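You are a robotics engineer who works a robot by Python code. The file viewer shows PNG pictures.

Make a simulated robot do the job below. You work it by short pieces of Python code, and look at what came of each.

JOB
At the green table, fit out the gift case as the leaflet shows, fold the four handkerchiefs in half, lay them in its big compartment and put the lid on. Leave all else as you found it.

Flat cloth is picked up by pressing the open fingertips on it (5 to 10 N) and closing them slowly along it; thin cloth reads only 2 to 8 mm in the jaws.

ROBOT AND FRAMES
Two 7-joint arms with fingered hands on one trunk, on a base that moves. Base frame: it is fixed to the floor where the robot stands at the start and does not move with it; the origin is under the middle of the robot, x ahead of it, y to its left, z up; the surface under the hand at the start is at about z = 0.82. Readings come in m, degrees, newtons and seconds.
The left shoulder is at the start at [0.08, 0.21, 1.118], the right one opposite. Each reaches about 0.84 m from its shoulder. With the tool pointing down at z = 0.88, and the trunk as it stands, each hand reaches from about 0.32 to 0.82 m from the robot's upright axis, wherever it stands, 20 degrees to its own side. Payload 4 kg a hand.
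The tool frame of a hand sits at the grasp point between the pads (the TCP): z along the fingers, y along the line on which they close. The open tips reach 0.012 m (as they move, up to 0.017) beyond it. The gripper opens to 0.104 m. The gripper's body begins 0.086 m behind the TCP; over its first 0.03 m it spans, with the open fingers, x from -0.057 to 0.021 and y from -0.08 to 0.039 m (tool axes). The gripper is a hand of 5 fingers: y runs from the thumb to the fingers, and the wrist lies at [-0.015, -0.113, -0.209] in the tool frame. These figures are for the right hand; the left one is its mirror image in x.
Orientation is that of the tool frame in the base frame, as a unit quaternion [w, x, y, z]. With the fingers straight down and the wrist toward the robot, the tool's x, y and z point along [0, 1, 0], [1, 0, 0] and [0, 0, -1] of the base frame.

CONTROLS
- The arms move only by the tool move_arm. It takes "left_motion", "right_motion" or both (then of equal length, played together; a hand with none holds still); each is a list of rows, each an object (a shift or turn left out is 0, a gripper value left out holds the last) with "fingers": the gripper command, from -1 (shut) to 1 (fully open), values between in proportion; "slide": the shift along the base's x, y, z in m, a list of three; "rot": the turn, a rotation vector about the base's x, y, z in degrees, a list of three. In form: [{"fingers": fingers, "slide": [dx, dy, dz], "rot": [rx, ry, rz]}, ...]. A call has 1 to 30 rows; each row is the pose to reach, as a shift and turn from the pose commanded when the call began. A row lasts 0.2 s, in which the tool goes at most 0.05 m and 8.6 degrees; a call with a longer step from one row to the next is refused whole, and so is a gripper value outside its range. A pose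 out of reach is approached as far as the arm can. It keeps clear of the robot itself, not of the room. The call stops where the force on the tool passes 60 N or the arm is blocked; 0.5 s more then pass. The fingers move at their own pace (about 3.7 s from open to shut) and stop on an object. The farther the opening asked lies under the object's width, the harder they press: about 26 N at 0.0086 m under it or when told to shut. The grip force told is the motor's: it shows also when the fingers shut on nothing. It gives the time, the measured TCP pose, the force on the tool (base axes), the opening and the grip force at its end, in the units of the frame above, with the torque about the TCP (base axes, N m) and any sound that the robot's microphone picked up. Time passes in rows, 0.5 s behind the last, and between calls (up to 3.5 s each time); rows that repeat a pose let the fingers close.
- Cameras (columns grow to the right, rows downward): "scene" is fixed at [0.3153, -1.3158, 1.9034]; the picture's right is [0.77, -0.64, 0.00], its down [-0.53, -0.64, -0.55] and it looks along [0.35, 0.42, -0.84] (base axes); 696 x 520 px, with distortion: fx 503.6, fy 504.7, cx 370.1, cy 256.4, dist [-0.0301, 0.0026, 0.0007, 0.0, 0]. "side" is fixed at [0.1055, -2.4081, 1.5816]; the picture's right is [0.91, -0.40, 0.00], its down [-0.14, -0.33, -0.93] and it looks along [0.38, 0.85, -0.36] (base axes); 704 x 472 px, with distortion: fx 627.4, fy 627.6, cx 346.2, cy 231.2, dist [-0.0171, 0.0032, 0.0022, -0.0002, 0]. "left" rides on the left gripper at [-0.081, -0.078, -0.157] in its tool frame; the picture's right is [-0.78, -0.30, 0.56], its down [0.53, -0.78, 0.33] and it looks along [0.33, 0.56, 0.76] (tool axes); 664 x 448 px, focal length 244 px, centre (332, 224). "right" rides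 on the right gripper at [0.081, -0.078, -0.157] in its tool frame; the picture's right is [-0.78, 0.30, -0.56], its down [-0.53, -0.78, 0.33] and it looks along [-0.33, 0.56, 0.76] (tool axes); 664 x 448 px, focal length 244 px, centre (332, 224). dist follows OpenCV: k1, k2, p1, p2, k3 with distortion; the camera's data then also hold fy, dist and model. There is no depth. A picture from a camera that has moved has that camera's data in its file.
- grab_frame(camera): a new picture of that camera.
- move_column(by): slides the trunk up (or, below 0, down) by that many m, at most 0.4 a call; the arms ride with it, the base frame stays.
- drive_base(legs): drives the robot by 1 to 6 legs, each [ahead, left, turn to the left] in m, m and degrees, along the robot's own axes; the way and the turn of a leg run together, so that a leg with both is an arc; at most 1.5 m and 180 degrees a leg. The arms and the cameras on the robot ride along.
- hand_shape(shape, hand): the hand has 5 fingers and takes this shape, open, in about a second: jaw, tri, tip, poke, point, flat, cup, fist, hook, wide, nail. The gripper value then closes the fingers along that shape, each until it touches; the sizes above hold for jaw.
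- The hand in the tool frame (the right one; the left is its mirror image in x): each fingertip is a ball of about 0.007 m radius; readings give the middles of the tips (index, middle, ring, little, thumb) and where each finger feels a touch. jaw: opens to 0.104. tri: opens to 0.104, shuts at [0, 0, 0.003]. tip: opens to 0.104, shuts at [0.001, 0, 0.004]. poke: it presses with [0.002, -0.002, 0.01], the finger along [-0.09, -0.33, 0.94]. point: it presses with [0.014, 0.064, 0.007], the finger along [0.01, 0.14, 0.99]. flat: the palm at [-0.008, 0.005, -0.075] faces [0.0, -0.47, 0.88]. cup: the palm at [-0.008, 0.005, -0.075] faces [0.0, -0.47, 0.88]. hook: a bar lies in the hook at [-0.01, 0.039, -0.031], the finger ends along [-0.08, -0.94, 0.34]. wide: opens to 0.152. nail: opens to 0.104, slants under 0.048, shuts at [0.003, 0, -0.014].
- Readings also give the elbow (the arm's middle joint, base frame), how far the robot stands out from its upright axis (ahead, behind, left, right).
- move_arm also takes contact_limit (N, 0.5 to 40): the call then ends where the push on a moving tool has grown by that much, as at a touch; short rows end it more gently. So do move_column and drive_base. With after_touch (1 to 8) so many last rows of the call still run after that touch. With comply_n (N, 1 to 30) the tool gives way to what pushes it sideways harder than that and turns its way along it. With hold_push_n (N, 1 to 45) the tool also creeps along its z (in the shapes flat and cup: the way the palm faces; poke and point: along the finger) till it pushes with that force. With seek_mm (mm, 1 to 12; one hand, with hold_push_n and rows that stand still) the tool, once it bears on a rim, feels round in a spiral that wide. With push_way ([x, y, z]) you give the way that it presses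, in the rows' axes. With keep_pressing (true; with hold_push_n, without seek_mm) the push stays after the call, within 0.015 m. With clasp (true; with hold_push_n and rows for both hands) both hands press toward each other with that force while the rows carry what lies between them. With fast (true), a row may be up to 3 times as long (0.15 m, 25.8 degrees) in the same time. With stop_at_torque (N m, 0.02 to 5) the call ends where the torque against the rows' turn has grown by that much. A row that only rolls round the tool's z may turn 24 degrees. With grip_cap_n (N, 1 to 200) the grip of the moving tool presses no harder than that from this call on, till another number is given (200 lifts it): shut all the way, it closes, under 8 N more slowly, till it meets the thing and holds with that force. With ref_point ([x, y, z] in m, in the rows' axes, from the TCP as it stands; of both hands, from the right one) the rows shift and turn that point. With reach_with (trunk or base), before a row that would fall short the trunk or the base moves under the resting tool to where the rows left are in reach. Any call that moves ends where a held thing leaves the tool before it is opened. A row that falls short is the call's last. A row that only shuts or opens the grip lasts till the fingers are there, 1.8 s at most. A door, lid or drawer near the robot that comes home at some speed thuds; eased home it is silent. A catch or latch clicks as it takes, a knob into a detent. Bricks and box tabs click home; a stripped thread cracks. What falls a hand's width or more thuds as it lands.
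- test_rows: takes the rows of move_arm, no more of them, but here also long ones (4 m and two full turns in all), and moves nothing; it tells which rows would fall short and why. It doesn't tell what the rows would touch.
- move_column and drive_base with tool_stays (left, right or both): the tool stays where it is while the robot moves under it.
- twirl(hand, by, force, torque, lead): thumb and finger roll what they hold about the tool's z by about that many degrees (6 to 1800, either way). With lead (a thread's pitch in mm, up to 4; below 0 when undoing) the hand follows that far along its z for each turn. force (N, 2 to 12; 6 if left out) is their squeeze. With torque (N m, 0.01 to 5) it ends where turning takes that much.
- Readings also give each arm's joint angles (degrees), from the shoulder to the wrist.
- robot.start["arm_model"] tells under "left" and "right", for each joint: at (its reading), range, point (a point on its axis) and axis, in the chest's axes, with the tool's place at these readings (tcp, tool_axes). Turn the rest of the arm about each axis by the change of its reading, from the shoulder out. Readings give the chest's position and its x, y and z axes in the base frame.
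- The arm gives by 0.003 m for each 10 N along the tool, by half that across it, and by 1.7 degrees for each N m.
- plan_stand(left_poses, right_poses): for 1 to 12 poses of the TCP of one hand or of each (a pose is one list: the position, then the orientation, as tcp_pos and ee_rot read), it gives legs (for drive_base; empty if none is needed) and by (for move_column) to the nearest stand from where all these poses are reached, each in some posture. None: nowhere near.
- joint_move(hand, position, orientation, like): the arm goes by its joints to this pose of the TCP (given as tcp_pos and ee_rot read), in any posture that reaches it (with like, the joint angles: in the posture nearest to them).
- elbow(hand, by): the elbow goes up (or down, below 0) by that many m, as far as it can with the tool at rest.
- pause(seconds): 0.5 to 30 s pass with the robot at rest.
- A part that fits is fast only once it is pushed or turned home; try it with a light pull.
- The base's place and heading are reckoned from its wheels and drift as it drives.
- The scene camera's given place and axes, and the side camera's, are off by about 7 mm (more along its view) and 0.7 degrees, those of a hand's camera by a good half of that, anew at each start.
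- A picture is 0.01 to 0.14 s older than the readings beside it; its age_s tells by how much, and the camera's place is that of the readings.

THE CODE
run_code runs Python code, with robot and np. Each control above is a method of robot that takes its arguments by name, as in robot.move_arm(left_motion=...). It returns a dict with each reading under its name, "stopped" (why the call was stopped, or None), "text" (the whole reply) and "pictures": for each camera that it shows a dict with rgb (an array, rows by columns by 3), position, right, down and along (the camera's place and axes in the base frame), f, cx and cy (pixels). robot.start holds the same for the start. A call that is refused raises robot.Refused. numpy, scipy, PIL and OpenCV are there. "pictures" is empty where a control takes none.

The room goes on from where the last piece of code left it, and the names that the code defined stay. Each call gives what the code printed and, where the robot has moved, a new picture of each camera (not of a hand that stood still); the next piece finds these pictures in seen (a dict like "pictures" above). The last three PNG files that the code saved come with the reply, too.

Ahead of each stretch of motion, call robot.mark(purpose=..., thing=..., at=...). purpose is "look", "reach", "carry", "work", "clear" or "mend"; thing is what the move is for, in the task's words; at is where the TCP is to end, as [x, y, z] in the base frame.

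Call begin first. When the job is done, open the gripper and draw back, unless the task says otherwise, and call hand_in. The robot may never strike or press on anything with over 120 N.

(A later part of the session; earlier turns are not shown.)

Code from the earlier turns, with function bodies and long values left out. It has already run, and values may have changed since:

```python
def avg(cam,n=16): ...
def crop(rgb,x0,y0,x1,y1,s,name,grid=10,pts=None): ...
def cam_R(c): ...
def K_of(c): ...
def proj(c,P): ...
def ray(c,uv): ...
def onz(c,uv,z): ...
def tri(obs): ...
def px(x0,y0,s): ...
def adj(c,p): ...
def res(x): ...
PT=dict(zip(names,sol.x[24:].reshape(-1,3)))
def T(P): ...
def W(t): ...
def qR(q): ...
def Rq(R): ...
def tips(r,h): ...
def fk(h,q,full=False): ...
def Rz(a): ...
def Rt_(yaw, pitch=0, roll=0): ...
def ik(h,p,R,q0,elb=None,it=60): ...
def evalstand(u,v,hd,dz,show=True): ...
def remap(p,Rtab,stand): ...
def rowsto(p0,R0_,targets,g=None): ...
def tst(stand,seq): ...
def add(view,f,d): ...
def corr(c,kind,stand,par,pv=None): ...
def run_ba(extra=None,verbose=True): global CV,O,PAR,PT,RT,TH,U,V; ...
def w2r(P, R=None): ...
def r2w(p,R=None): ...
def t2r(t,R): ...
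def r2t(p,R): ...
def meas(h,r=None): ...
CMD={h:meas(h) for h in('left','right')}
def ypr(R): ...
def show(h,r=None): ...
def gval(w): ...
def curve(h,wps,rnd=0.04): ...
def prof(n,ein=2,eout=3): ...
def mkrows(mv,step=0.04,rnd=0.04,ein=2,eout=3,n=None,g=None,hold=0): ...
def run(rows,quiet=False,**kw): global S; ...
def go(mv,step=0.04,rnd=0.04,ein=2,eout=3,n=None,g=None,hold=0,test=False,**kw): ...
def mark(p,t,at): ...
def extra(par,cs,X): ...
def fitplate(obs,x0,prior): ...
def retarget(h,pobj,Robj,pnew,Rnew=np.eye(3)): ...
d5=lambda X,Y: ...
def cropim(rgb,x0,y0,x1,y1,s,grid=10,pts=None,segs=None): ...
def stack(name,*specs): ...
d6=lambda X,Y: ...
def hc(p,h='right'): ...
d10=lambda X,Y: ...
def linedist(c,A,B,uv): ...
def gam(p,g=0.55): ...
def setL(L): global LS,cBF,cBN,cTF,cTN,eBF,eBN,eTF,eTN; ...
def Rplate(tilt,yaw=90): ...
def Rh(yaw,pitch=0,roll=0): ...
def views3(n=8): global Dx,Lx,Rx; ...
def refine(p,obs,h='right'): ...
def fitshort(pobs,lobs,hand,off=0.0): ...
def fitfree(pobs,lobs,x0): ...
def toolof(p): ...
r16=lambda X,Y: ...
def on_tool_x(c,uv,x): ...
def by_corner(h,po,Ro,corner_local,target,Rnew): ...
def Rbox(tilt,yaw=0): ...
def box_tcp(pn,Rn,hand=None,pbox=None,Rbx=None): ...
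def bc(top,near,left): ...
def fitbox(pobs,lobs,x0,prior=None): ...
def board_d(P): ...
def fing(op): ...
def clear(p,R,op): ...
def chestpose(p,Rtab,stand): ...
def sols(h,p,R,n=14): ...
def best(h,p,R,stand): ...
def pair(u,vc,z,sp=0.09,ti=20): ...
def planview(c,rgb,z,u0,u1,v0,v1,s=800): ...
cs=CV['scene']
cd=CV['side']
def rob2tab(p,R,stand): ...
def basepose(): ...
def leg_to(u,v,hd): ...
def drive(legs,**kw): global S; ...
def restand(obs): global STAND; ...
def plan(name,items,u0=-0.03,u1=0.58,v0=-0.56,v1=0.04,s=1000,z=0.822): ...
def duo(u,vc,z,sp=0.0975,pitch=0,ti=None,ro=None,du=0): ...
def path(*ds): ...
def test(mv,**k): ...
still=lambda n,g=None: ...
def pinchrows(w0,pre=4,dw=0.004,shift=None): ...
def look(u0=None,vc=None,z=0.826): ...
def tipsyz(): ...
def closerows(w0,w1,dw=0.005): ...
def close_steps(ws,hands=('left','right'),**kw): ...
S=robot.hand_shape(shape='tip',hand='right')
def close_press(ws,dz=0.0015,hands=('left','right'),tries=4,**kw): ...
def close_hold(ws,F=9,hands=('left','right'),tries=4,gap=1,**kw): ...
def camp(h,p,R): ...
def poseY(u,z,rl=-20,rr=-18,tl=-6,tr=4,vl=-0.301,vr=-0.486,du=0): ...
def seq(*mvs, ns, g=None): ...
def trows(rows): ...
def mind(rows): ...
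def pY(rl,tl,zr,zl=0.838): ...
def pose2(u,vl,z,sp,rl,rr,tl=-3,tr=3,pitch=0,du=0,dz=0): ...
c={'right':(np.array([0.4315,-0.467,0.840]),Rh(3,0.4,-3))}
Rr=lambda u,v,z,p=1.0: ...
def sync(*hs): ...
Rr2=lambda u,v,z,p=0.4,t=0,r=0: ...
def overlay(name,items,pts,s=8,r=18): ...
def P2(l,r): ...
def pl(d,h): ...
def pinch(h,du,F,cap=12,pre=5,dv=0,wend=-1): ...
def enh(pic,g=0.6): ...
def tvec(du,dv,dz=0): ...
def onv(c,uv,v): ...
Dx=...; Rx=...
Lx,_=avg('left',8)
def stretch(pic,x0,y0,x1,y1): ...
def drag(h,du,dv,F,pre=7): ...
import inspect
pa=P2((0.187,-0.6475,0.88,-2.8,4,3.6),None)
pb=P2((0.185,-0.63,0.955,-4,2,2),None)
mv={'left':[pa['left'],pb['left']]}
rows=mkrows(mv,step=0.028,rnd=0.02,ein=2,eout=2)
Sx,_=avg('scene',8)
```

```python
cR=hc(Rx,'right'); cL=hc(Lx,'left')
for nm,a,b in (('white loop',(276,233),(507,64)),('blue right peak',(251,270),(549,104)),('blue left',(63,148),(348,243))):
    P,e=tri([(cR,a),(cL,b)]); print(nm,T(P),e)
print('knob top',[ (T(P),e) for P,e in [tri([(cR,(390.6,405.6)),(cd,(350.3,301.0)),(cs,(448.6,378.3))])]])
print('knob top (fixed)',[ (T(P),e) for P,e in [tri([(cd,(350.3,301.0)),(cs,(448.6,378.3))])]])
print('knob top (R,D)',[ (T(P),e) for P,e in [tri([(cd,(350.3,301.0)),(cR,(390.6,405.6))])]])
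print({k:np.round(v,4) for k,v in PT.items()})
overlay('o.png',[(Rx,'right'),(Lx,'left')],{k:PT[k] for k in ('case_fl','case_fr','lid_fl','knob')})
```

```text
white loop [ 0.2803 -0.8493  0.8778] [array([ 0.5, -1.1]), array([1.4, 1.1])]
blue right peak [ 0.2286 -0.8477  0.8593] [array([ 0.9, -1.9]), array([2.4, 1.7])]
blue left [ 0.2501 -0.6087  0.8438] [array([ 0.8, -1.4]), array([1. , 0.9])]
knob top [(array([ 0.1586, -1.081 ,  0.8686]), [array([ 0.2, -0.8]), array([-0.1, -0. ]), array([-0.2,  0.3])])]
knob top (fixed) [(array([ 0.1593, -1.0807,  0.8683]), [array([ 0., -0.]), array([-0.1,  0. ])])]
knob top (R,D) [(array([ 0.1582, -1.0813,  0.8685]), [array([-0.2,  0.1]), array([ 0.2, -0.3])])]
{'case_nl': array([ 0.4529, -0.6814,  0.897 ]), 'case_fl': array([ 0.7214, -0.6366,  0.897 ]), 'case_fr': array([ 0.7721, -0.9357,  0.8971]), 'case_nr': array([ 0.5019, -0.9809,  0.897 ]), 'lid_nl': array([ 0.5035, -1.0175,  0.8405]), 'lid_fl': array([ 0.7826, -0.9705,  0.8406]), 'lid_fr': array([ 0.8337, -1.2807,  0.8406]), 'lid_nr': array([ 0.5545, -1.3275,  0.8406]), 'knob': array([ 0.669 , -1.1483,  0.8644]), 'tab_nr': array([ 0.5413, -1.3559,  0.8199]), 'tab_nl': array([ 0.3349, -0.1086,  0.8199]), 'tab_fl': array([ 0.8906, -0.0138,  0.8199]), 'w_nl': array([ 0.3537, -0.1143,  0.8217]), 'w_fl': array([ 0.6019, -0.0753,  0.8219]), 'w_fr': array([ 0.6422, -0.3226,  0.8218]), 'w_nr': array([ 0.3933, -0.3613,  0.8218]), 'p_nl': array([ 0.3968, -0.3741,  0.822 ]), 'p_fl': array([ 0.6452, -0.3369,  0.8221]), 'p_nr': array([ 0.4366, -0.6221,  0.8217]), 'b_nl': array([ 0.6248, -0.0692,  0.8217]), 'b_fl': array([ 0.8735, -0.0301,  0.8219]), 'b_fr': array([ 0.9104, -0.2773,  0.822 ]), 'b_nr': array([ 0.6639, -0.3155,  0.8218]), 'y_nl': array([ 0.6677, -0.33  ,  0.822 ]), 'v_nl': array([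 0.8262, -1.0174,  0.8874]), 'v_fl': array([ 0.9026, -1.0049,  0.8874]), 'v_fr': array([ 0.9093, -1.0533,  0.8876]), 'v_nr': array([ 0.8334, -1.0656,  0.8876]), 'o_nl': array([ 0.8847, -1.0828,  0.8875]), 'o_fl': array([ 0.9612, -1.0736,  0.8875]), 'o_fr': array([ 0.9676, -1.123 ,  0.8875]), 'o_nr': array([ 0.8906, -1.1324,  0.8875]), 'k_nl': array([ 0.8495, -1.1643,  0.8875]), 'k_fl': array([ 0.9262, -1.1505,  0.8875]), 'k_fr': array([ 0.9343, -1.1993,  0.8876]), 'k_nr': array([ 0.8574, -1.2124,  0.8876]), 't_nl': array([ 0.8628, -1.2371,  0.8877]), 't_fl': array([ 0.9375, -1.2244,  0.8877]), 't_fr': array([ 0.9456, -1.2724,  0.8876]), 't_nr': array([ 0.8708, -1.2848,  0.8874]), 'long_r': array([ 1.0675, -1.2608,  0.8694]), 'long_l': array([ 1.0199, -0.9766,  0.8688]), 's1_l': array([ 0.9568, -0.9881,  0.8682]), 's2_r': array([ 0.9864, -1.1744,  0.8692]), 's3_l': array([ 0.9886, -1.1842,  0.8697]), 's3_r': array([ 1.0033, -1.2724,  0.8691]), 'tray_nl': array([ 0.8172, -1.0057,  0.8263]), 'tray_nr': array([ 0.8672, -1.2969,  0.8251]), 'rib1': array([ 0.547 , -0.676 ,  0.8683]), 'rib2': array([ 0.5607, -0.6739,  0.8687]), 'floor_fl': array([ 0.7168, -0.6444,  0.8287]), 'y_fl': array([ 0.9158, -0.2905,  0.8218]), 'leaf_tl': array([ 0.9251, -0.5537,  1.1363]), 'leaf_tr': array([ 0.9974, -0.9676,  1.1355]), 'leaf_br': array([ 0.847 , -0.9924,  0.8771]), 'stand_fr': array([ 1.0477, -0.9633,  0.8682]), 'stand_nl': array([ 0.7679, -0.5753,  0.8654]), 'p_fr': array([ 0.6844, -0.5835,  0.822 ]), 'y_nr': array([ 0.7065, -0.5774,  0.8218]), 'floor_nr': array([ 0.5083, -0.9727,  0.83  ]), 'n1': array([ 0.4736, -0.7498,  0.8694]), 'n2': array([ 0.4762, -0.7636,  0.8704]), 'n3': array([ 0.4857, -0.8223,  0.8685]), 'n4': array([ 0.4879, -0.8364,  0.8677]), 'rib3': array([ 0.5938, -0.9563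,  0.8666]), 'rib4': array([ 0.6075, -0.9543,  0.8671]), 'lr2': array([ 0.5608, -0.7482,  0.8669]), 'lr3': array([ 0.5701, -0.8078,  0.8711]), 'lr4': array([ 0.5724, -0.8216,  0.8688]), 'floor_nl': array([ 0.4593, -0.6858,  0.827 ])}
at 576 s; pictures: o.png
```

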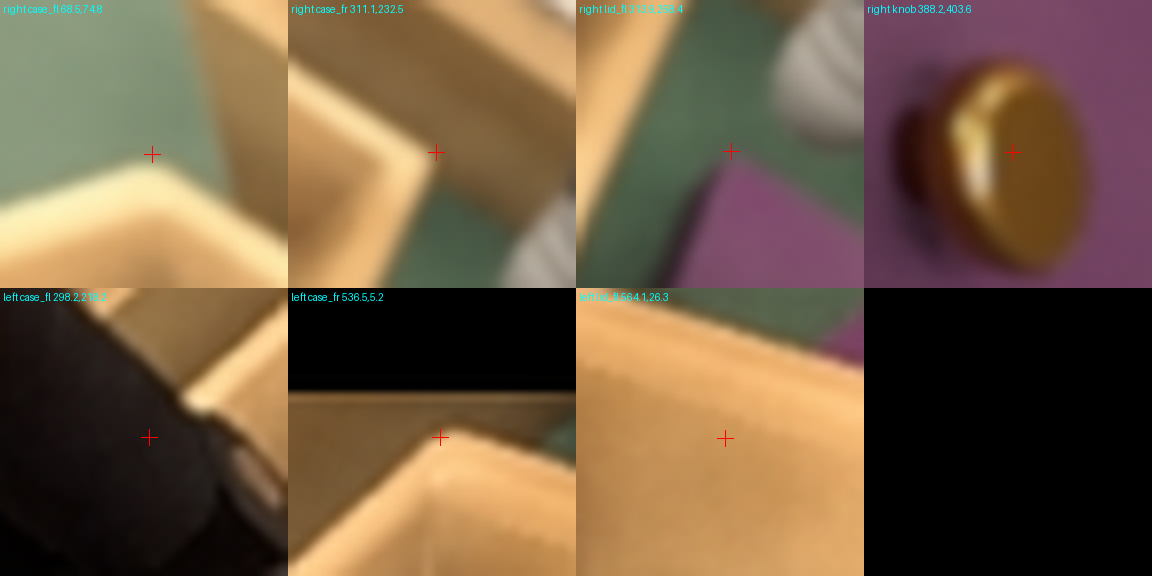

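```python
from scipy.spatial.transform import Rotation as Ro
def longrows(h,poses):
    p0,R0=CMD[h]; out=[]
    for q in poses:
        d=P2(q,None)['left'] if h=='left' else P2(None,q)['right']
        p,R=d[0],d[1]
        out.append((p,R))
    return out
print(P2(None,(0.1586,-1.081,0.87,0,0,0)))
print(CMD['right'], t2r((0.193,-0.882,0.998)) )
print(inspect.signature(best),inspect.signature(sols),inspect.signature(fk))
print(robot.start['arm_model']['right'].keys() if isinstance(robot.start['arm_model']['right'],dict) else type(robot.start['arm_model']['right']))
am=robot.start['arm_model']['right']
print([j['range'] for j in am['joints']] if 'joints' in am else am)
print(S.keys())
```

```text
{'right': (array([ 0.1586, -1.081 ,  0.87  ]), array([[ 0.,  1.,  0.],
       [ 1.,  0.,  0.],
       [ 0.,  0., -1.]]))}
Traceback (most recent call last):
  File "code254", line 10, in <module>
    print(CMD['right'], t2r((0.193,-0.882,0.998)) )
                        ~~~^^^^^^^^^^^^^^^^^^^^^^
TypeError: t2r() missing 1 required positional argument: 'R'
at 576 s; pictures: none, as the robot has not moved
```

```python
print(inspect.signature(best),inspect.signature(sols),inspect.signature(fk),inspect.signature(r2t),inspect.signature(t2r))
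am=robot.start['arm_model']['right']
print(am)
print(S.keys())
def lrows(h,poses):
    p0,R0=CMD[h]; out=[]
    for q in poses:
        p,R=t2r(np.array(q[:3]),Rh(*q[3:]))
        out.append({'slide':list(map(float,p-p0)),'rot':list(map(float,Ro.from_matrix(R@R0.T).as_rotvec(degrees=True)))})
    return out
print(r2t(*CMD['right']), CMD['right'])
```

```text
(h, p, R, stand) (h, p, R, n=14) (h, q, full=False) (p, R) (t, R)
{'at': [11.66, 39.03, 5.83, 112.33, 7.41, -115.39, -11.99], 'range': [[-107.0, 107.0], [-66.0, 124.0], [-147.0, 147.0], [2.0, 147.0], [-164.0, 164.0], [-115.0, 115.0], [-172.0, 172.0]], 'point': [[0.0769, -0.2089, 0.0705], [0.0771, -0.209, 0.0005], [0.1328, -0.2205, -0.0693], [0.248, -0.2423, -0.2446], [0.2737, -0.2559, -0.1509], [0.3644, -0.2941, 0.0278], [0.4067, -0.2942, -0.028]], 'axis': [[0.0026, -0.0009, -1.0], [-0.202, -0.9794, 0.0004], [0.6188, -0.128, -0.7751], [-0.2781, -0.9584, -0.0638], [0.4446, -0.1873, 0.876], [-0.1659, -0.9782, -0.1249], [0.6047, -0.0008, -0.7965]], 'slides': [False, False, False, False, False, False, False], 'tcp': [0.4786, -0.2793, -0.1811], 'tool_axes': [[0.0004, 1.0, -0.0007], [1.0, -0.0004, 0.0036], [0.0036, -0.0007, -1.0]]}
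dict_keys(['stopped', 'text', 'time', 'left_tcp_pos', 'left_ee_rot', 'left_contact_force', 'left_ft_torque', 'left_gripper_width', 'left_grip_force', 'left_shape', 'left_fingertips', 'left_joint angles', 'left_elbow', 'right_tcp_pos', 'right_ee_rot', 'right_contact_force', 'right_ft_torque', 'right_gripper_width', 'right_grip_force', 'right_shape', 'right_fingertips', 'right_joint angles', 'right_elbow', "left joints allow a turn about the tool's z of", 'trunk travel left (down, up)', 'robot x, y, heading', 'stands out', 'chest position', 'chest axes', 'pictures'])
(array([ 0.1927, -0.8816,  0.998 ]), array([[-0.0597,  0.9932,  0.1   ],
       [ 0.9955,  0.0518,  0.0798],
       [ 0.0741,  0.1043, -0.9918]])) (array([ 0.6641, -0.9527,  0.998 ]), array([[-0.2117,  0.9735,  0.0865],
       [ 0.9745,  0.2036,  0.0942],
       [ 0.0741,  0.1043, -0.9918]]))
at 576 s; pictures: none, as the robot has not moved
```

```python
for yaw in (15,0,-15,-30):
    ps=[(0.1586,-1.081,0.92,yaw,0,0),(0.1586,-1.081,0.853,yaw,0,0),(0.1586,-1.081,0.97,yaw,0,0),(0.1586,-0.736,0.97,yaw,0,0),(0.1586,-0.736,0.91,yaw,0,0)]
    r=robot.test_rows(right_motion=lrows('right',ps))
    print(yaw,r['text'][:600])
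    for q in (ps[1],ps[-1]):
        try:
            p,R=t2r(np.array(q[:3]),Rh(*q[3:]))
            print('   ',best('right',W(np.array(q[:3])),None,None) if False else '')
        except Exception as e: print(e)
print(S['trunk travel left (down, up)'],S['chest position'],S['robot x, y, heading'])
```

```text
15 every row is in reach
right fingertips at the last pose, as now bent (base frame): [[0.626, -0.805, 0.906], [0.607, -0.822, 0.957], [0.611, -0.839, 0.966], [0.615, -0.85, 0.972], [0.589, -0.822, 0.907]]
    
    
0 every row is in reach
right fingertips at the last pose, as now bent (base frame): [[0.628, -0.81, 0.906], [0.605, -0.822, 0.957], [0.605, -0.839, 0.966], [0.605, -0.85, 0.972], [0.587, -0.817, 0.907]]
    
    
-15 every row is in reach
right fingertips at the last pose, as now bent (base frame): [[0.628, -0.816, 0.906], [0.603, -0.821, 0.957], [0.598, -0.838, 0.966], [0.596, -0.848, 0.972], [0.587, -0.811, 0.907]]
    
    
-30 every row is in reach
right fingertips at the last pose, as now bent (base frame): [[0.626, -0.821, 0.906], [0.601, -0.819, 0.957], [0.592, -0.834, 0.966], [0.587, -0.844, 0.972], [0.588, -0.806, 0.907]]
    
    
[-0.63, 0.21] [0.1887, -0.7105, 1.2543] [0.1866, -0.708, 9.2]
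at 576 s; pictures: scene, side
```

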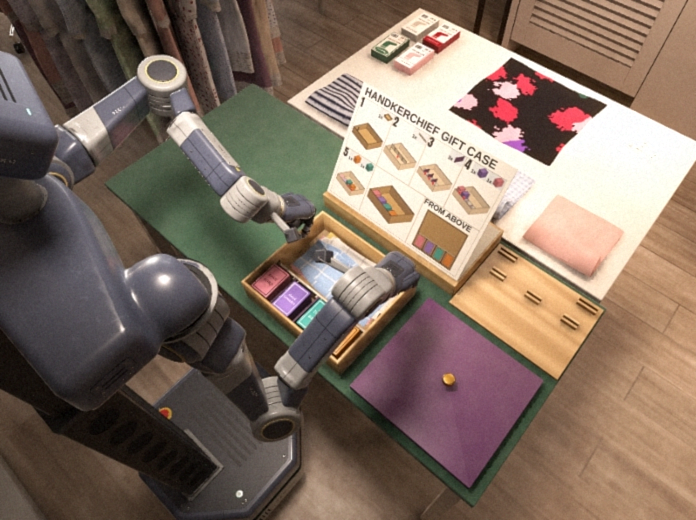

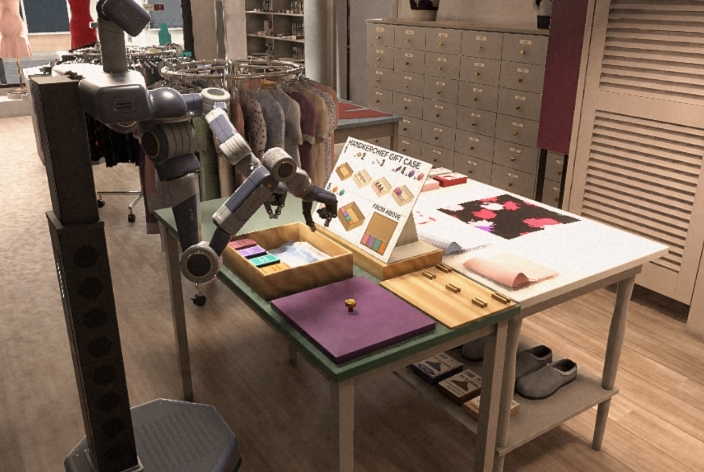

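```python
from PIL import Image, ImageDraw
def simcam(h,q):
    t=np.array(q[:3]); R=Rh(*q[3:])
    sx=-1 if h=='left' else 1
    pos=t+R@np.array([0.081*sx,-0.078,-0.157])
    if h=='left': r,d,a=np.array([-0.78,-0.30,0.56]),np.array([0.53,-0.78,0.33]),np.array([0.33,0.56,0.76])
    else: r,d,a=np.array([-0.78,0.30,-0.56]),np.array([-0.53,-0.78,0.33]),np.array([-0.33,0.56,0.76])
    return pos,R@r,R@d,R@a
def simdraw(h,q,base,boxes):
    pos,r,d,a=simcam(h,q)
    im=Image.fromarray((base['rgb']*0.5).astype(np.uint8)); dr=ImageDraw.Draw(im)
    def pr(P):
        x=P-pos; z=x@a
        return (332+244*(x@r)/z,224+244*(x@d)/z) if z>0.02 else None
    for (u0,u1,v0,v1,z0,z1),col in boxes:
        C=[(u0,v0),(u1,v0),(u1,v1),(u0,v1)]
        for i in range(4):
            for A,B in (((*C[i],z0),(*C[(i+1)%4],z0)),((*C[i],z1),(*C[(i+1)%4],z1)),((*C[i],z0),(*C[i],z1))):
                A=np.array(A);B=np.array(B)
                pts=[pr(A+(B-A)*s) for s in np.linspace(0,1,12)]
                pts=[p for p in pts if p]
                if len(pts)>1: dr.line(pts,fill=col)
    dr.text((5,5),str(q)+' cam '+str(np.round(pos,3)),fill=(255,255,0))
    return im
boxes=[((0.022,0.295,-0.5845,-0.888,0.82,0.897),(255,200,0)),((0.017,0.300,-0.579,-0.8935,0.903,0.923),(255,0,255))]
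cands=[(0.09,-0.47,0.93,-45,-15,0),(0.10,-0.46,0.92,-30,-15,0),(0.09,-0.47,0.92,-55,-25,0),(0.12,-0.46,0.91,-40,-25,0)]
ims=[simdraw('left',q,Lx,boxes) for q in cands]
o=Image.new('RGB',(1328,896))
for i,im in enumerate(ims): o.paste(im,((i%2)*664,(i//2)*448))
o.save('s.png')
for q in cands:
    print(q,robot.test_rows(left_motion=lrows('left',[(0.16,-0.53,0.96,-20,-5,0),q]))['text'][:200].split('\n')[0])
ims=[simdraw('right',(0.1586,-0.736,0.94,y,0,0),Rx,boxes) for y in (15,0,-15,-30)]
o=Image.new('RGB',(1328,896))
for i,im in enumerate(ims): o.paste(im,((i%2)*664,(i//2)*448))
o.save('s2.png')
```

```text
(0.09, -0.47, 0.93, -45, -15, 0) every row is in reach
(0.1, -0.46, 0.92, -30, -15, 0) every row is in reach
(0.09, -0.47, 0.92, -55, -25, 0) every row is in reach
(0.12, -0.46, 0.91, -40, -25, 0) every row is in reach
at 576 s; pictures: scene, side, s.png, s2.png
```

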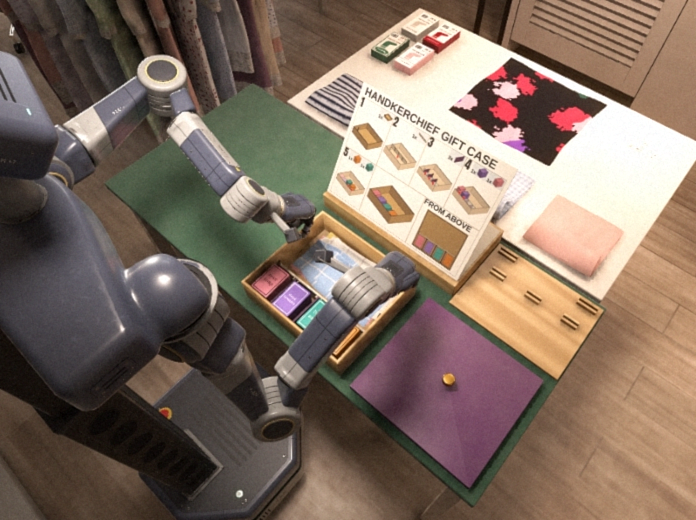

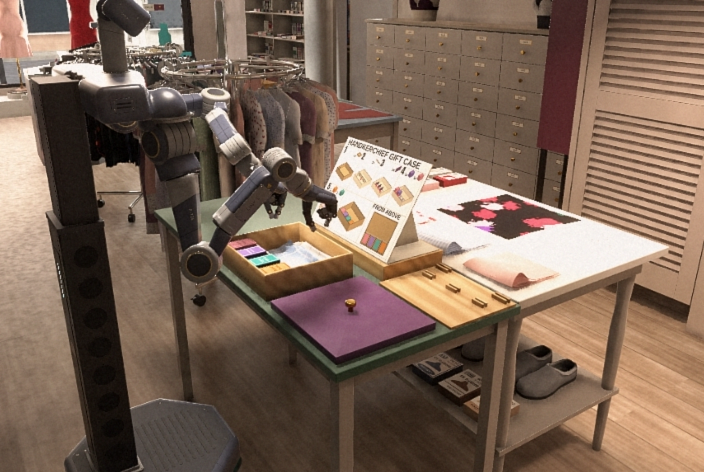

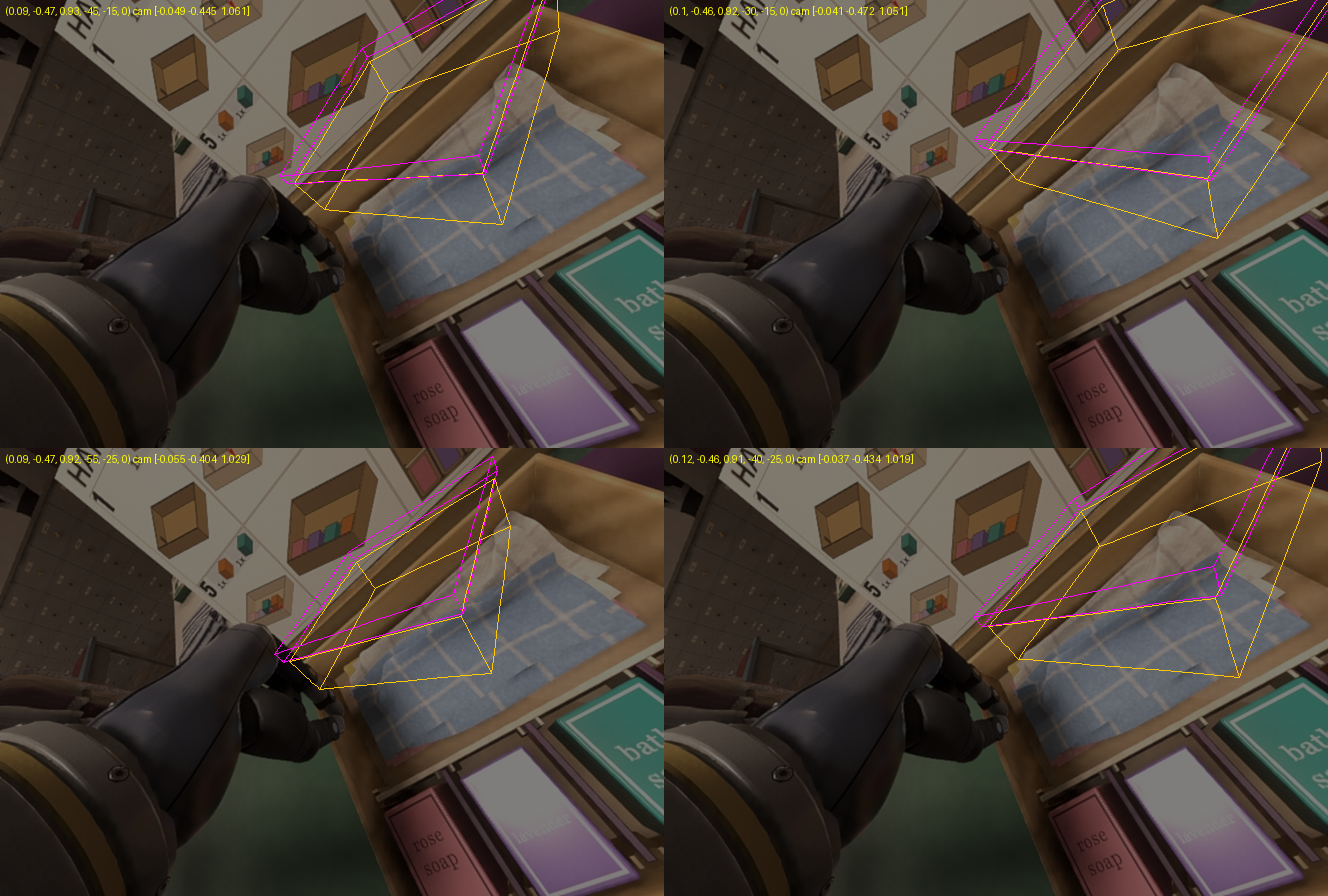

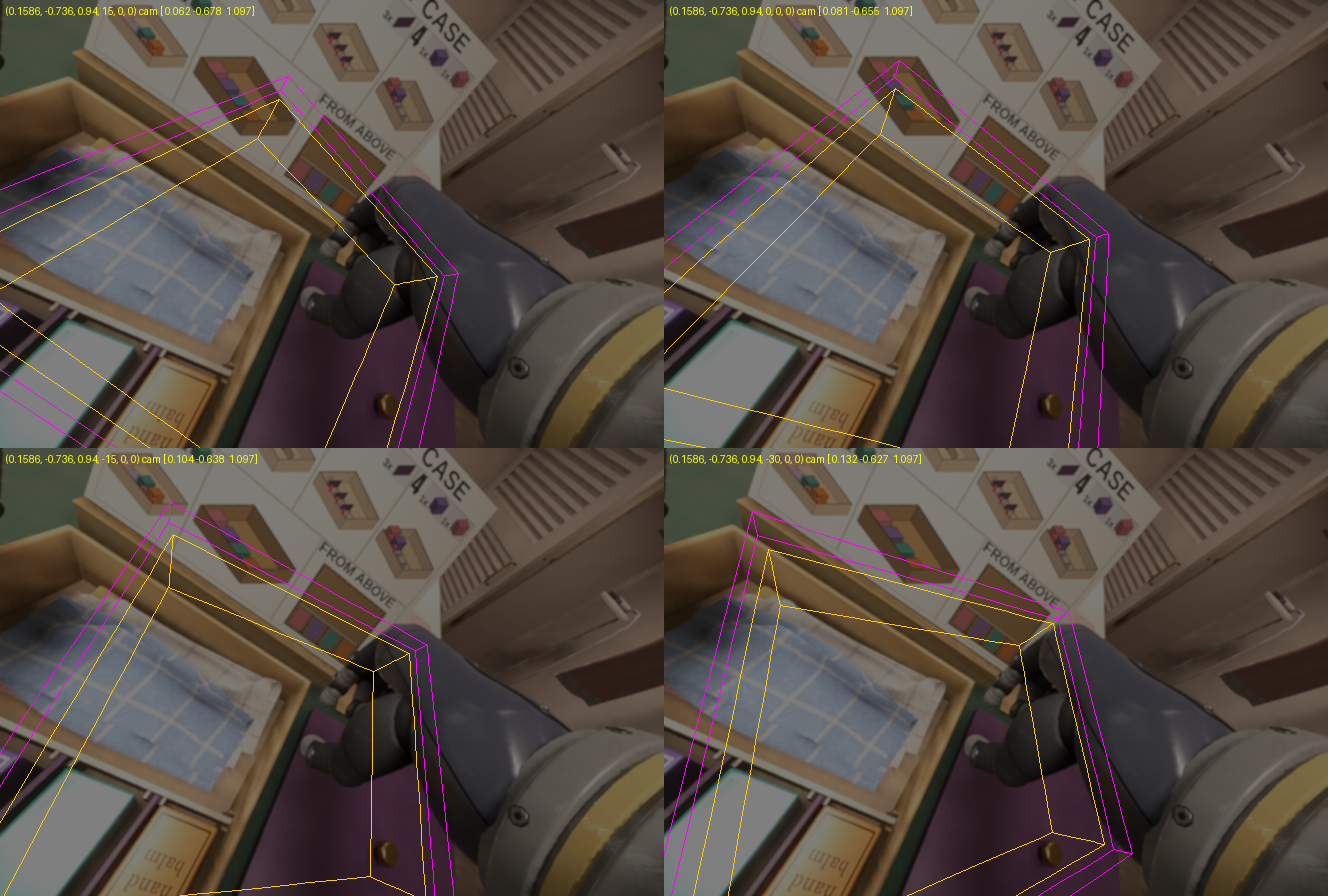

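```python
def simpx(h,q,P):
    pos,r,d,a=simcam(h,q); x=np.array(P)-pos; z=x@a
    return np.round([332+244*(x@r)/z,224+244*(x@d)/z])
for q in [(0.08,-0.455,0.91,-52,-18,0),(0.07,-0.45,0.91,-50,-20,0),(0.07,-0.45,0.90,-52,-20,0),(0.07,-0.45,0.90,-52,-20,-8),(0.07,-0.45,0.90,-52,-20,8)]:
    print(q,np.round(simcam('left',q)[0],3),[tuple(simpx('left',q,P)) for P in ((0.3,-0.579,0.903),(0.017,-0.579,0.903),(0.017,-0.8935,0.923))])
```

```text
(0.08, -0.455, 0.91, -52, -18, 0) [-0.059 -0.408  1.035] [(np.float64(274.0), np.float64(188.0)), (np.float64(452.0), np.float64(141.0)), (np.float64(494.0), np.float64(-41.0))]
(0.07, -0.45, 0.91, -50, -20, 0) [-0.074 -0.405  1.031] [(np.float64(280.0), np.float64(186.0)), (np.float64(447.0), np.float64(143.0)), (np.float64(502.0), np.float64(-35.0))]
(0.07, -0.45, 0.9, -52, -20, 0) [-0.072 -0.4    1.021] [(np.float64(272.0), np.float64(186.0)), (np.float64(438.0), np.float64(134.0)), (np.float64(486.0), np.float64(-35.0))]
(0.07, -0.45, 0.9, -52, -20, -8) [-0.056 -0.383  1.03 ] [(np.float64(261.0), np.float64(185.0)), (np.float64(438.0), np.float64(148.0)), (np.float64(478.0), np.float64(7.0))]
(0.07, -0.45, 0.9, -52, -20, 8) [-0.086 -0.416  1.009] [(np.float64(283.0), np.float64(185.0)), (np.float64(435.0), np.float64(119.0)), (np.float64(491.0), np.float64(-85.0))]
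at 576 s; pictures: none, as the robot has not moved
```

```python
import itertools
res=[]
for u,v,z,y,p,r in itertools.product((0.06,0.09,0.12),(-0.44,-0.47,-0.49),(0.90,0.93),(-25,-35,-45),(-10,-20,-30),(0,-10,-20,-28)):
    q=(u,v,z,y,p,r)
    A,B,C=[simpx('left',q,P) for P in ((0.3,-0.579,0.903),(0.017,-0.579,0.903),(0.017,-0.8935,0.923))]
    cam=simcam('left',q)[0]
    m=(A[0]-275)*0.78-(A[1]-180)*0.63
    if m>14 and C[1]>12 and C[0]<650 and B[0]<640 and cam[0]<-0.02:
        ang=np.degrees(np.linalg.norm(Ro.from_matrix(Rh(y,p,r)@Rh(-4,2,2).T).as_rotvec()))
        res.append((ang,q,np.round(cam,3),A,B,C))
res.sort(key=lambda x:x[0])
for x in res[:15]: print(x)
```

```text
(np.float64(33.537598067172), (0.06, -0.44, 0.93, -25, -10, -20), array([-0.047, -0.415,  1.089]), array([310., 134.]), array([488., 203.]), array([648.,  22.]))
(np.float64(33.537598067172), (0.06, -0.47, 0.93, -25, -10, -20), array([-0.047, -0.445,  1.089]), array([295., 144.]), array([468., 225.]), array([637.,  34.]))
(np.float64(33.537598067172), (0.06, -0.49, 0.93, -25, -10, -20), array([-0.047, -0.465,  1.089]), array([286., 151.]), array([454., 240.]), array([629.,  42.]))
(np.float64(39.21384230714037), (0.06, -0.44, 0.9, -25, -20, -20), array([-0.07 , -0.404,  1.038]), array([314., 144.]), array([493., 181.]), array([648.,  18.]))
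(np.float64(39.21384230714037), (0.06, -0.44, 0.93, -25, -20, -20), array([-0.07 , -0.404,  1.068]), array([321., 160.]), array([492., 209.]), array([638.,  49.]))
(np.float64(39.21384230714037), (0.06, -0.47, 0.9, -25, -20, -20), array([-0.07 , -0.434,  1.038]), array([300., 153.]), array([471., 201.]), array([638.,  28.]))
(np.float64(39.21384230714037), (0.06, -0.47, 0.93, -25, -20, -20), array([-0.07 , -0.434,  1.068]), array([307., 169.]), array([472., 229.]), array([628.,  58.]))
(np.float64(39.21384230714037), (0.06, -0.49, 0.9, -25, -20, -20), array([-0.07 , -0.454,  1.038]), array([290., 160.]), array([455., 217.]), array([631.,  34.]))
(np.float64(39.21384230714037), (0.06, -0.49, 0.93, -25, -20, -20), array([-0.07 , -0.454,  1.068]), array([298., 175.]), array([457., 244.]), array([621.,  65.]))
(np.float64(39.472074436887866), (0.06, -0.44, 0.9, -25, -10, -28), array([-0.036, -0.393,  1.06 ]), array([299., 120.]), array([485., 193.]), array([621.,  50.]))
(np.float64(39.472074436887866), (0.06, -0.44, 0.93, -25, -10, -28), array([-0.036, -0.393,  1.09 ]), array([304., 138.]), array([477., 217.]), array([606.,  77.]))
(np.float64(39.472074436887866), (0.06, -0.47, 0.9, -25, -10, -28), array([-0.036, -0.423,  1.06 ]), array([283., 129.]), array([466., 212.]), array([613.,  58.]))
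(np.float64(39.472074436887866), (0.06, -0.47, 0.93, -25, -10, -28), array([-0.036, -0.423,  1.09 ]), array([289., 146.]), array([459., 236.]), array([598.,  85.]))
(np.float64(39.472074436887866), (0.06, -0.49, 0.9, -25, -10, -28), array([-0.036, -0.443,  1.06 ]), array([272., 134.]), array([452., 226.]), array([607.,  64.]))
(np.float64(39.472074436887866), (0.06, -0.49, 0.93, -25, -10, -28), array([-0.036, -0.443,  1.09 ]), array([279., 152.]), array([446., 249.]), array([592.,  91.]))
at 576 s; pictures: none, as the robot has not moved
```

```python
for LP in [(0.06,-0.46,0.90,-29,-20,-20),(0.08,-0.47,0.90,-33,-17,-20),(0.09,-0.47,0.91,-35,-15,-18)]:
    print(LP,np.round(simcam('left',LP)[0],3),[tuple(map(int,simpx('left',LP,P))) for P in ((0.3,-0.579,0.903),(0.017,-0.579,0.903),(0.017,-0.8935,0.923))])
    m1=P2((0.13,-0.52,0.95,-18,-8,-9),(0.168,-1.04,0.975,-7,-2,1))
    m2=P2(LP,(0.1586,-1.081,0.895,-10,0,0))
    rows=mkrows(path(m1,m2),step=0.035,rnd=0.06,ein=2,eout=3,g={'right':gval(0.05)})
    print(len(rows['left_motion']),mind(rows),rows['right_motion'][0],rows['left_motion'][0])
    trows(rows)
```

```text
(0.06, -0.46, 0.9, -29, -20, -20) [-0.067 -0.415  1.038] [(294, 155), (470, 190), (604, 31)]
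10 [0.136 0.181 0.254 0.327 0.398 0.464 0.52  0.558 0.583 0.596] {'slide': [-9.795329174191757e-06, -0.010769667153964347, -0.0015454012281813265], 'rot': [-0.25008933282248746, 0.24009421209508242, -0.6856692894765031], 'fingers': -0.038461538461538325} {'slide': [-0.006282958430647606, 0.008843248731519598, -0.00044103299996238026], 'rot': [-1.0054947486842447, -0.844213788967479, -1.27880596387284]}
['every row is in reach']
(0.08, -0.47, 0.9, -33, -17, -20) [-0.038 -0.42   1.045] [(282, 157), (483, 197), (594, 25)]
10 [0.136 0.182 0.256 0.331 0.4   0.463 0.515 0.549 0.572 0.583] {'slide': [-9.795329174191757e-06, -0.010769667153964347, -0.0015454012281813265], 'rot': [-0.25008933282248746, 0.24009421209508242, -0.6856692894765031], 'fingers': -0.038461538461538325} {'slide': [-0.006456693631263575, 0.009087780604430478, -0.00045322836263627097], 'rot': [-1.0332985028884492, -0.8675578320019821, -1.31416726908196]}
['every row is in reach']
(0.09, -0.47, 0.91, -35, -15, -18) [-0.025 -0.424  1.058] [(283, 161), (494, 203), (597, 16)]
10 [0.136 0.182 0.255 0.329 0.398 0.459 0.51  0.543 0.565 0.576] {'slide': [-9.795329174191757e-06, -0.010769667153964347, -0.0015454012281813265], 'rot': [-0.25008933282248746, 0.24009421209508242, -0.6856692894765031], 'fingers': -0.038461538461538325} {'slide': [-0.006381853096789797, 0.008982442733926175, -0.00044797492258854556], 'rot': [-1.0213213801312724, -0.8575018349945426, -1.2989345530166028]}
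['every row is in reach']
at 576 s; pictures: scene, side
```

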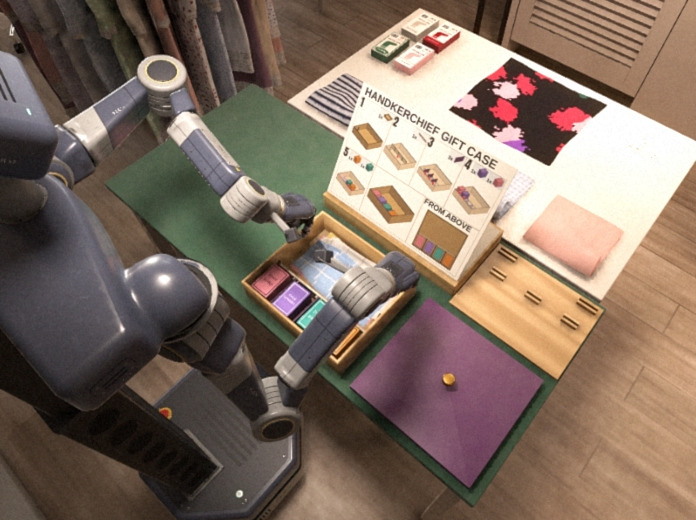

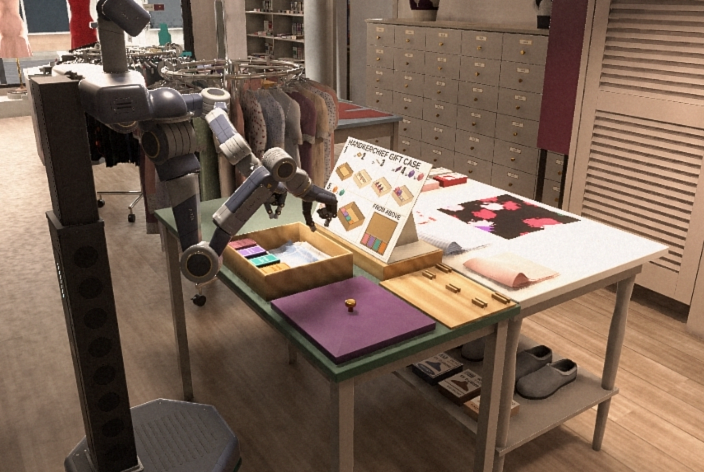

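```python
LP=(0.075,-0.465,0.90,-30,-18,-20)
mark('reach','lid',(0.1586,-1.081,0.895))
r=robot.hand_shape(shape='tri',hand='right'); S=r
m1=P2((0.13,-0.52,0.95,-18,-8,-9),(0.168,-1.04,0.975,-7,-2,1))
m2=P2(LP,(0.1586,-1.081,0.895,-10,0,0))
rows=mkrows(path(m1,m2),step=0.035,rnd=0.06,ein=2,eout=3,g={'right':gval(0.046)})
if trows(rows):
    run(rows)
    views3(); Sx,_=avg('scene',8)
    print(T(r2w(S['right_elbow'])),T(r2w(S['left_elbow'])))
    p,R=meas('right')[:2] if False else (None,None)
    print(S['right_fingertips'],S['right_tcp_pos'])
    stack('a.png',(Rx,0,0,664,448,1.6),(Lx,0,0,664,448,1.6))
```

```text
['every row is in reach']
left tcp [ 0.0735 -0.4641  0.8991] yaw,aboutV,aboutU [-30.07 -17.78 -19.49] cmd [ 0.075 -0.465  0.9  ] [-30. -18. -20.] F [ 1.  -0.8  2.5] M [0.25 0.09 0.16] w 0.0001 grip 3.8
right tcp [ 0.1589 -1.0801  0.895 ] yaw,aboutV,aboutU [-9.96 -0.08  0.08] cmd [ 0.1586 -1.081   0.895 ] [-10.   0.   0.] F [-0.3  0.1  1.9] M [-0.18  0.1  -0.09] w 0.0462 grip 0.0
t 580.4 rows 10 stopped: None ["left joints allow a turn about the tool's z of: [290.0, -100.0]", "right joints allow a turn about the tool's z of: [120.0, -160.0]"]
[-0.1568 -0.8904  0.977 ] [-0.1411 -0.066   1.188 ]
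[[0.0093, 0.03, 0.0038], [-0.009, 0.0299, 0.003], [-0.0254, -0.0078, -0.0564], [-0.0359, -0.0079, -0.0618], [0.0, -0.0306, 0.0032]] [0.6611, -1.154, 0.895]
Traceback (most recent call last):
  File "code261", line 13, in <module>
    stack('a.png',(Rx,0,0,664,448,1.6),(Lx,0,0,664,448,1.6))
    ~~~~~^^^^^^^^^^^^^^^^^^^^^^^^^^^^^^^^^^^^^^^^^^^^^^^^^^^
  File "code28", line 16, in stack
    ims=[cropim(*sp) for sp in specs]
         ~~~~~~^^^^^
  File "code28", line 5, in cropim
    im=Image.fromarray(rgb[y0:y1,x0:x1]).resize(((x1-x0)*s,(y1-y0)*s),Image.LANCZOS); d=ImageDraw.Draw(im)
TypeError: 'float' object cannot be interpreted as an integer
at 580 s; pictures: scene, right, left, side
```

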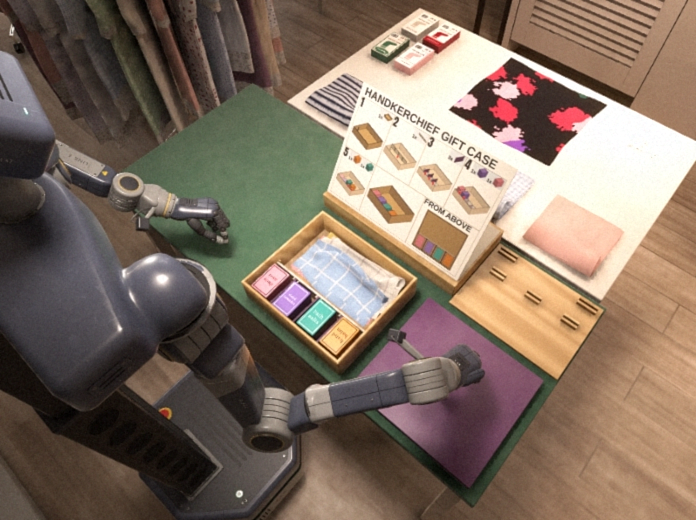

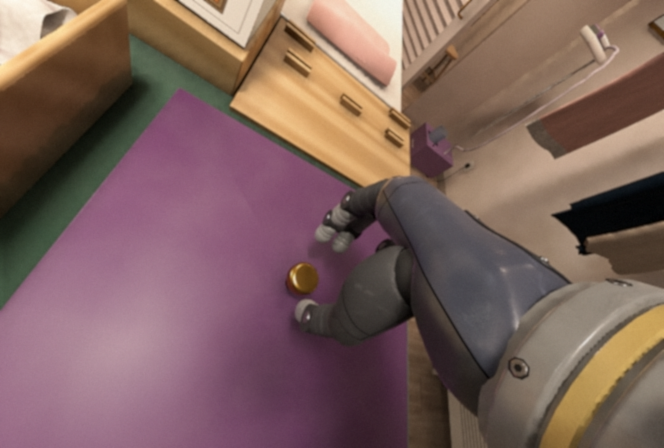

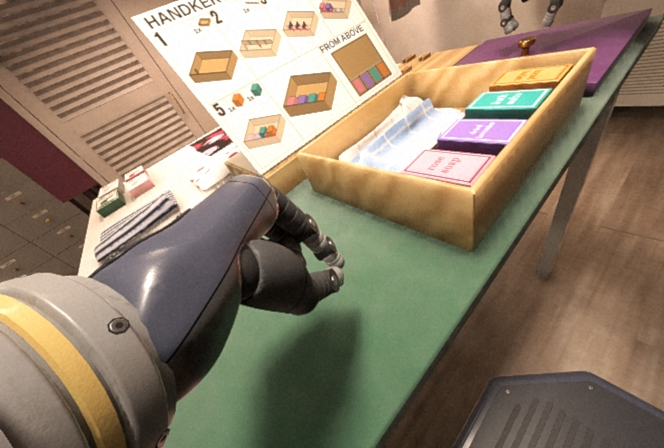

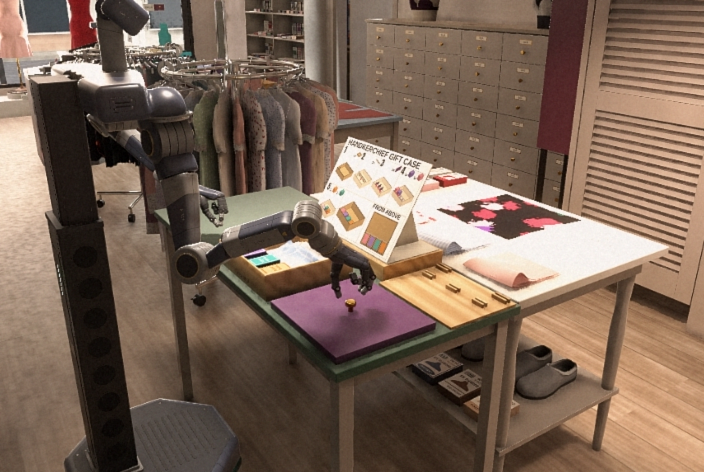

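```python
R0,D0,L0,S0=Rx,Dx,Lx,Sx
cR0=hc(R0,'right'); cL0=hc(L0,'left')
th=np.linspace(0,2*np.pi,40)
def drawpts(pic,cam,curves,x0,y0,x1,y1,s):
    im=Image.fromarray(np.clip(pic['rgb'],0,255).astype(np.uint8)[y0:y1,x0:x1]).resize(((x1-x0)*s,(y1-y0)*s),Image.LANCZOS); d=ImageDraw.Draw(im)
    for pts,col in curves:
        q=[proj(cam,W(np.array(P))) for P in pts]
        for a in q:
            X=(a[0]-x0+0.5)*s; Y=(a[1]-y0+0.5)*s
            d.ellipse([X-1,Y-1,X+1,Y+1],fill=col)
    return im
def circ(u,v,z,r): return [(u+r*np.cos(t),v+r*np.sin(t),z) for t in th]
K=(0.1586,-1.081)
cur=[(circ(*K,0.8685,0.0105),(0,255,0)),(circ(*K,0.866,0.0133),(0,255,255)),(circ(*K,0.859,0.0133),(255,0,0)),(circ(*K,0.8405,0.006),(255,255,0))]
a=drawpts(R0,cR0,cur,275,250,335,310,10); b=drawpts(D0,cd,cur,330,275,370,315,15); c=drawpts(L0,cL0,cur,505,25,545,65,15)
o=Image.new('RGB',(1800,600)); o.paste(a,(0,0)); o.paste(b,(600,0)); o.paste(c,(1200,0)); o.save('k.png')
stack('a.png',(S0,230,195,430,385,6))
stack('b.png',(L0,280,0,664,270,4))
```

```text
Traceback (most recent call last):
  File "code262", line 15, in <module>
    a=drawpts(R0,cR0,cur,275,250,335,310,10); b=drawpts(D0,cd,cur,330,275,370,315,15); c=drawpts(L0,cL0,cur,505,25,545,65,15)
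  File "code262", line 9, in drawpts
    X=(a[0]-x0+0.5)*s; Y=(a[1]-y0+0.5)*s
                          ~^^^
IndexError: index 1 is out of bounds for axis 0 with size 1
at 580 s; pictures: none, as the robot has not moved
```

```python
def pj(cam,P): return np.asarray(proj(cam,W(np.array(P,float)))).reshape(-1)
def drawpts(pic,cam,curves,x0,y0,x1,y1,s):
    im=Image.fromarray(np.clip(pic['rgb'],0,255).astype(np.uint8)[y0:y1,x0:x1]).resize(((x1-x0)*s,(y1-y0)*s),Image.LANCZOS); d=ImageDraw.Draw(im)
    for pts,col in curves:
        for P in pts:
            a=pj(cam,P)
            X=(a[0]-x0+OFF)*s; Y=(a[1]-y0+OFF)*s
            d.ellipse([X-1,Y-1,X+1,Y+1],fill=col)
    return im
OFF=0.0   # same convention as the crops whose ticks I read
a=drawpts(R0,cR0,cur,275,250,335,310,10); b=drawpts(D0,cd,cur,330,275,370,315,15); c=drawpts(L0,cL0,cur,505,25,545,65,15)
o=Image.new('RGB',(1800,600)); o.paste(a,(0,0)); o.paste(b,(600,0)); o.paste(c,(1200,0)); o.save('k.png')
stack('a.png',(S0,230,195,430,385,6))
stack('b.png',(L0,280,0,664,270,4))
```

```text
at 580 s; pictures: k.png, a.png, b.png
```

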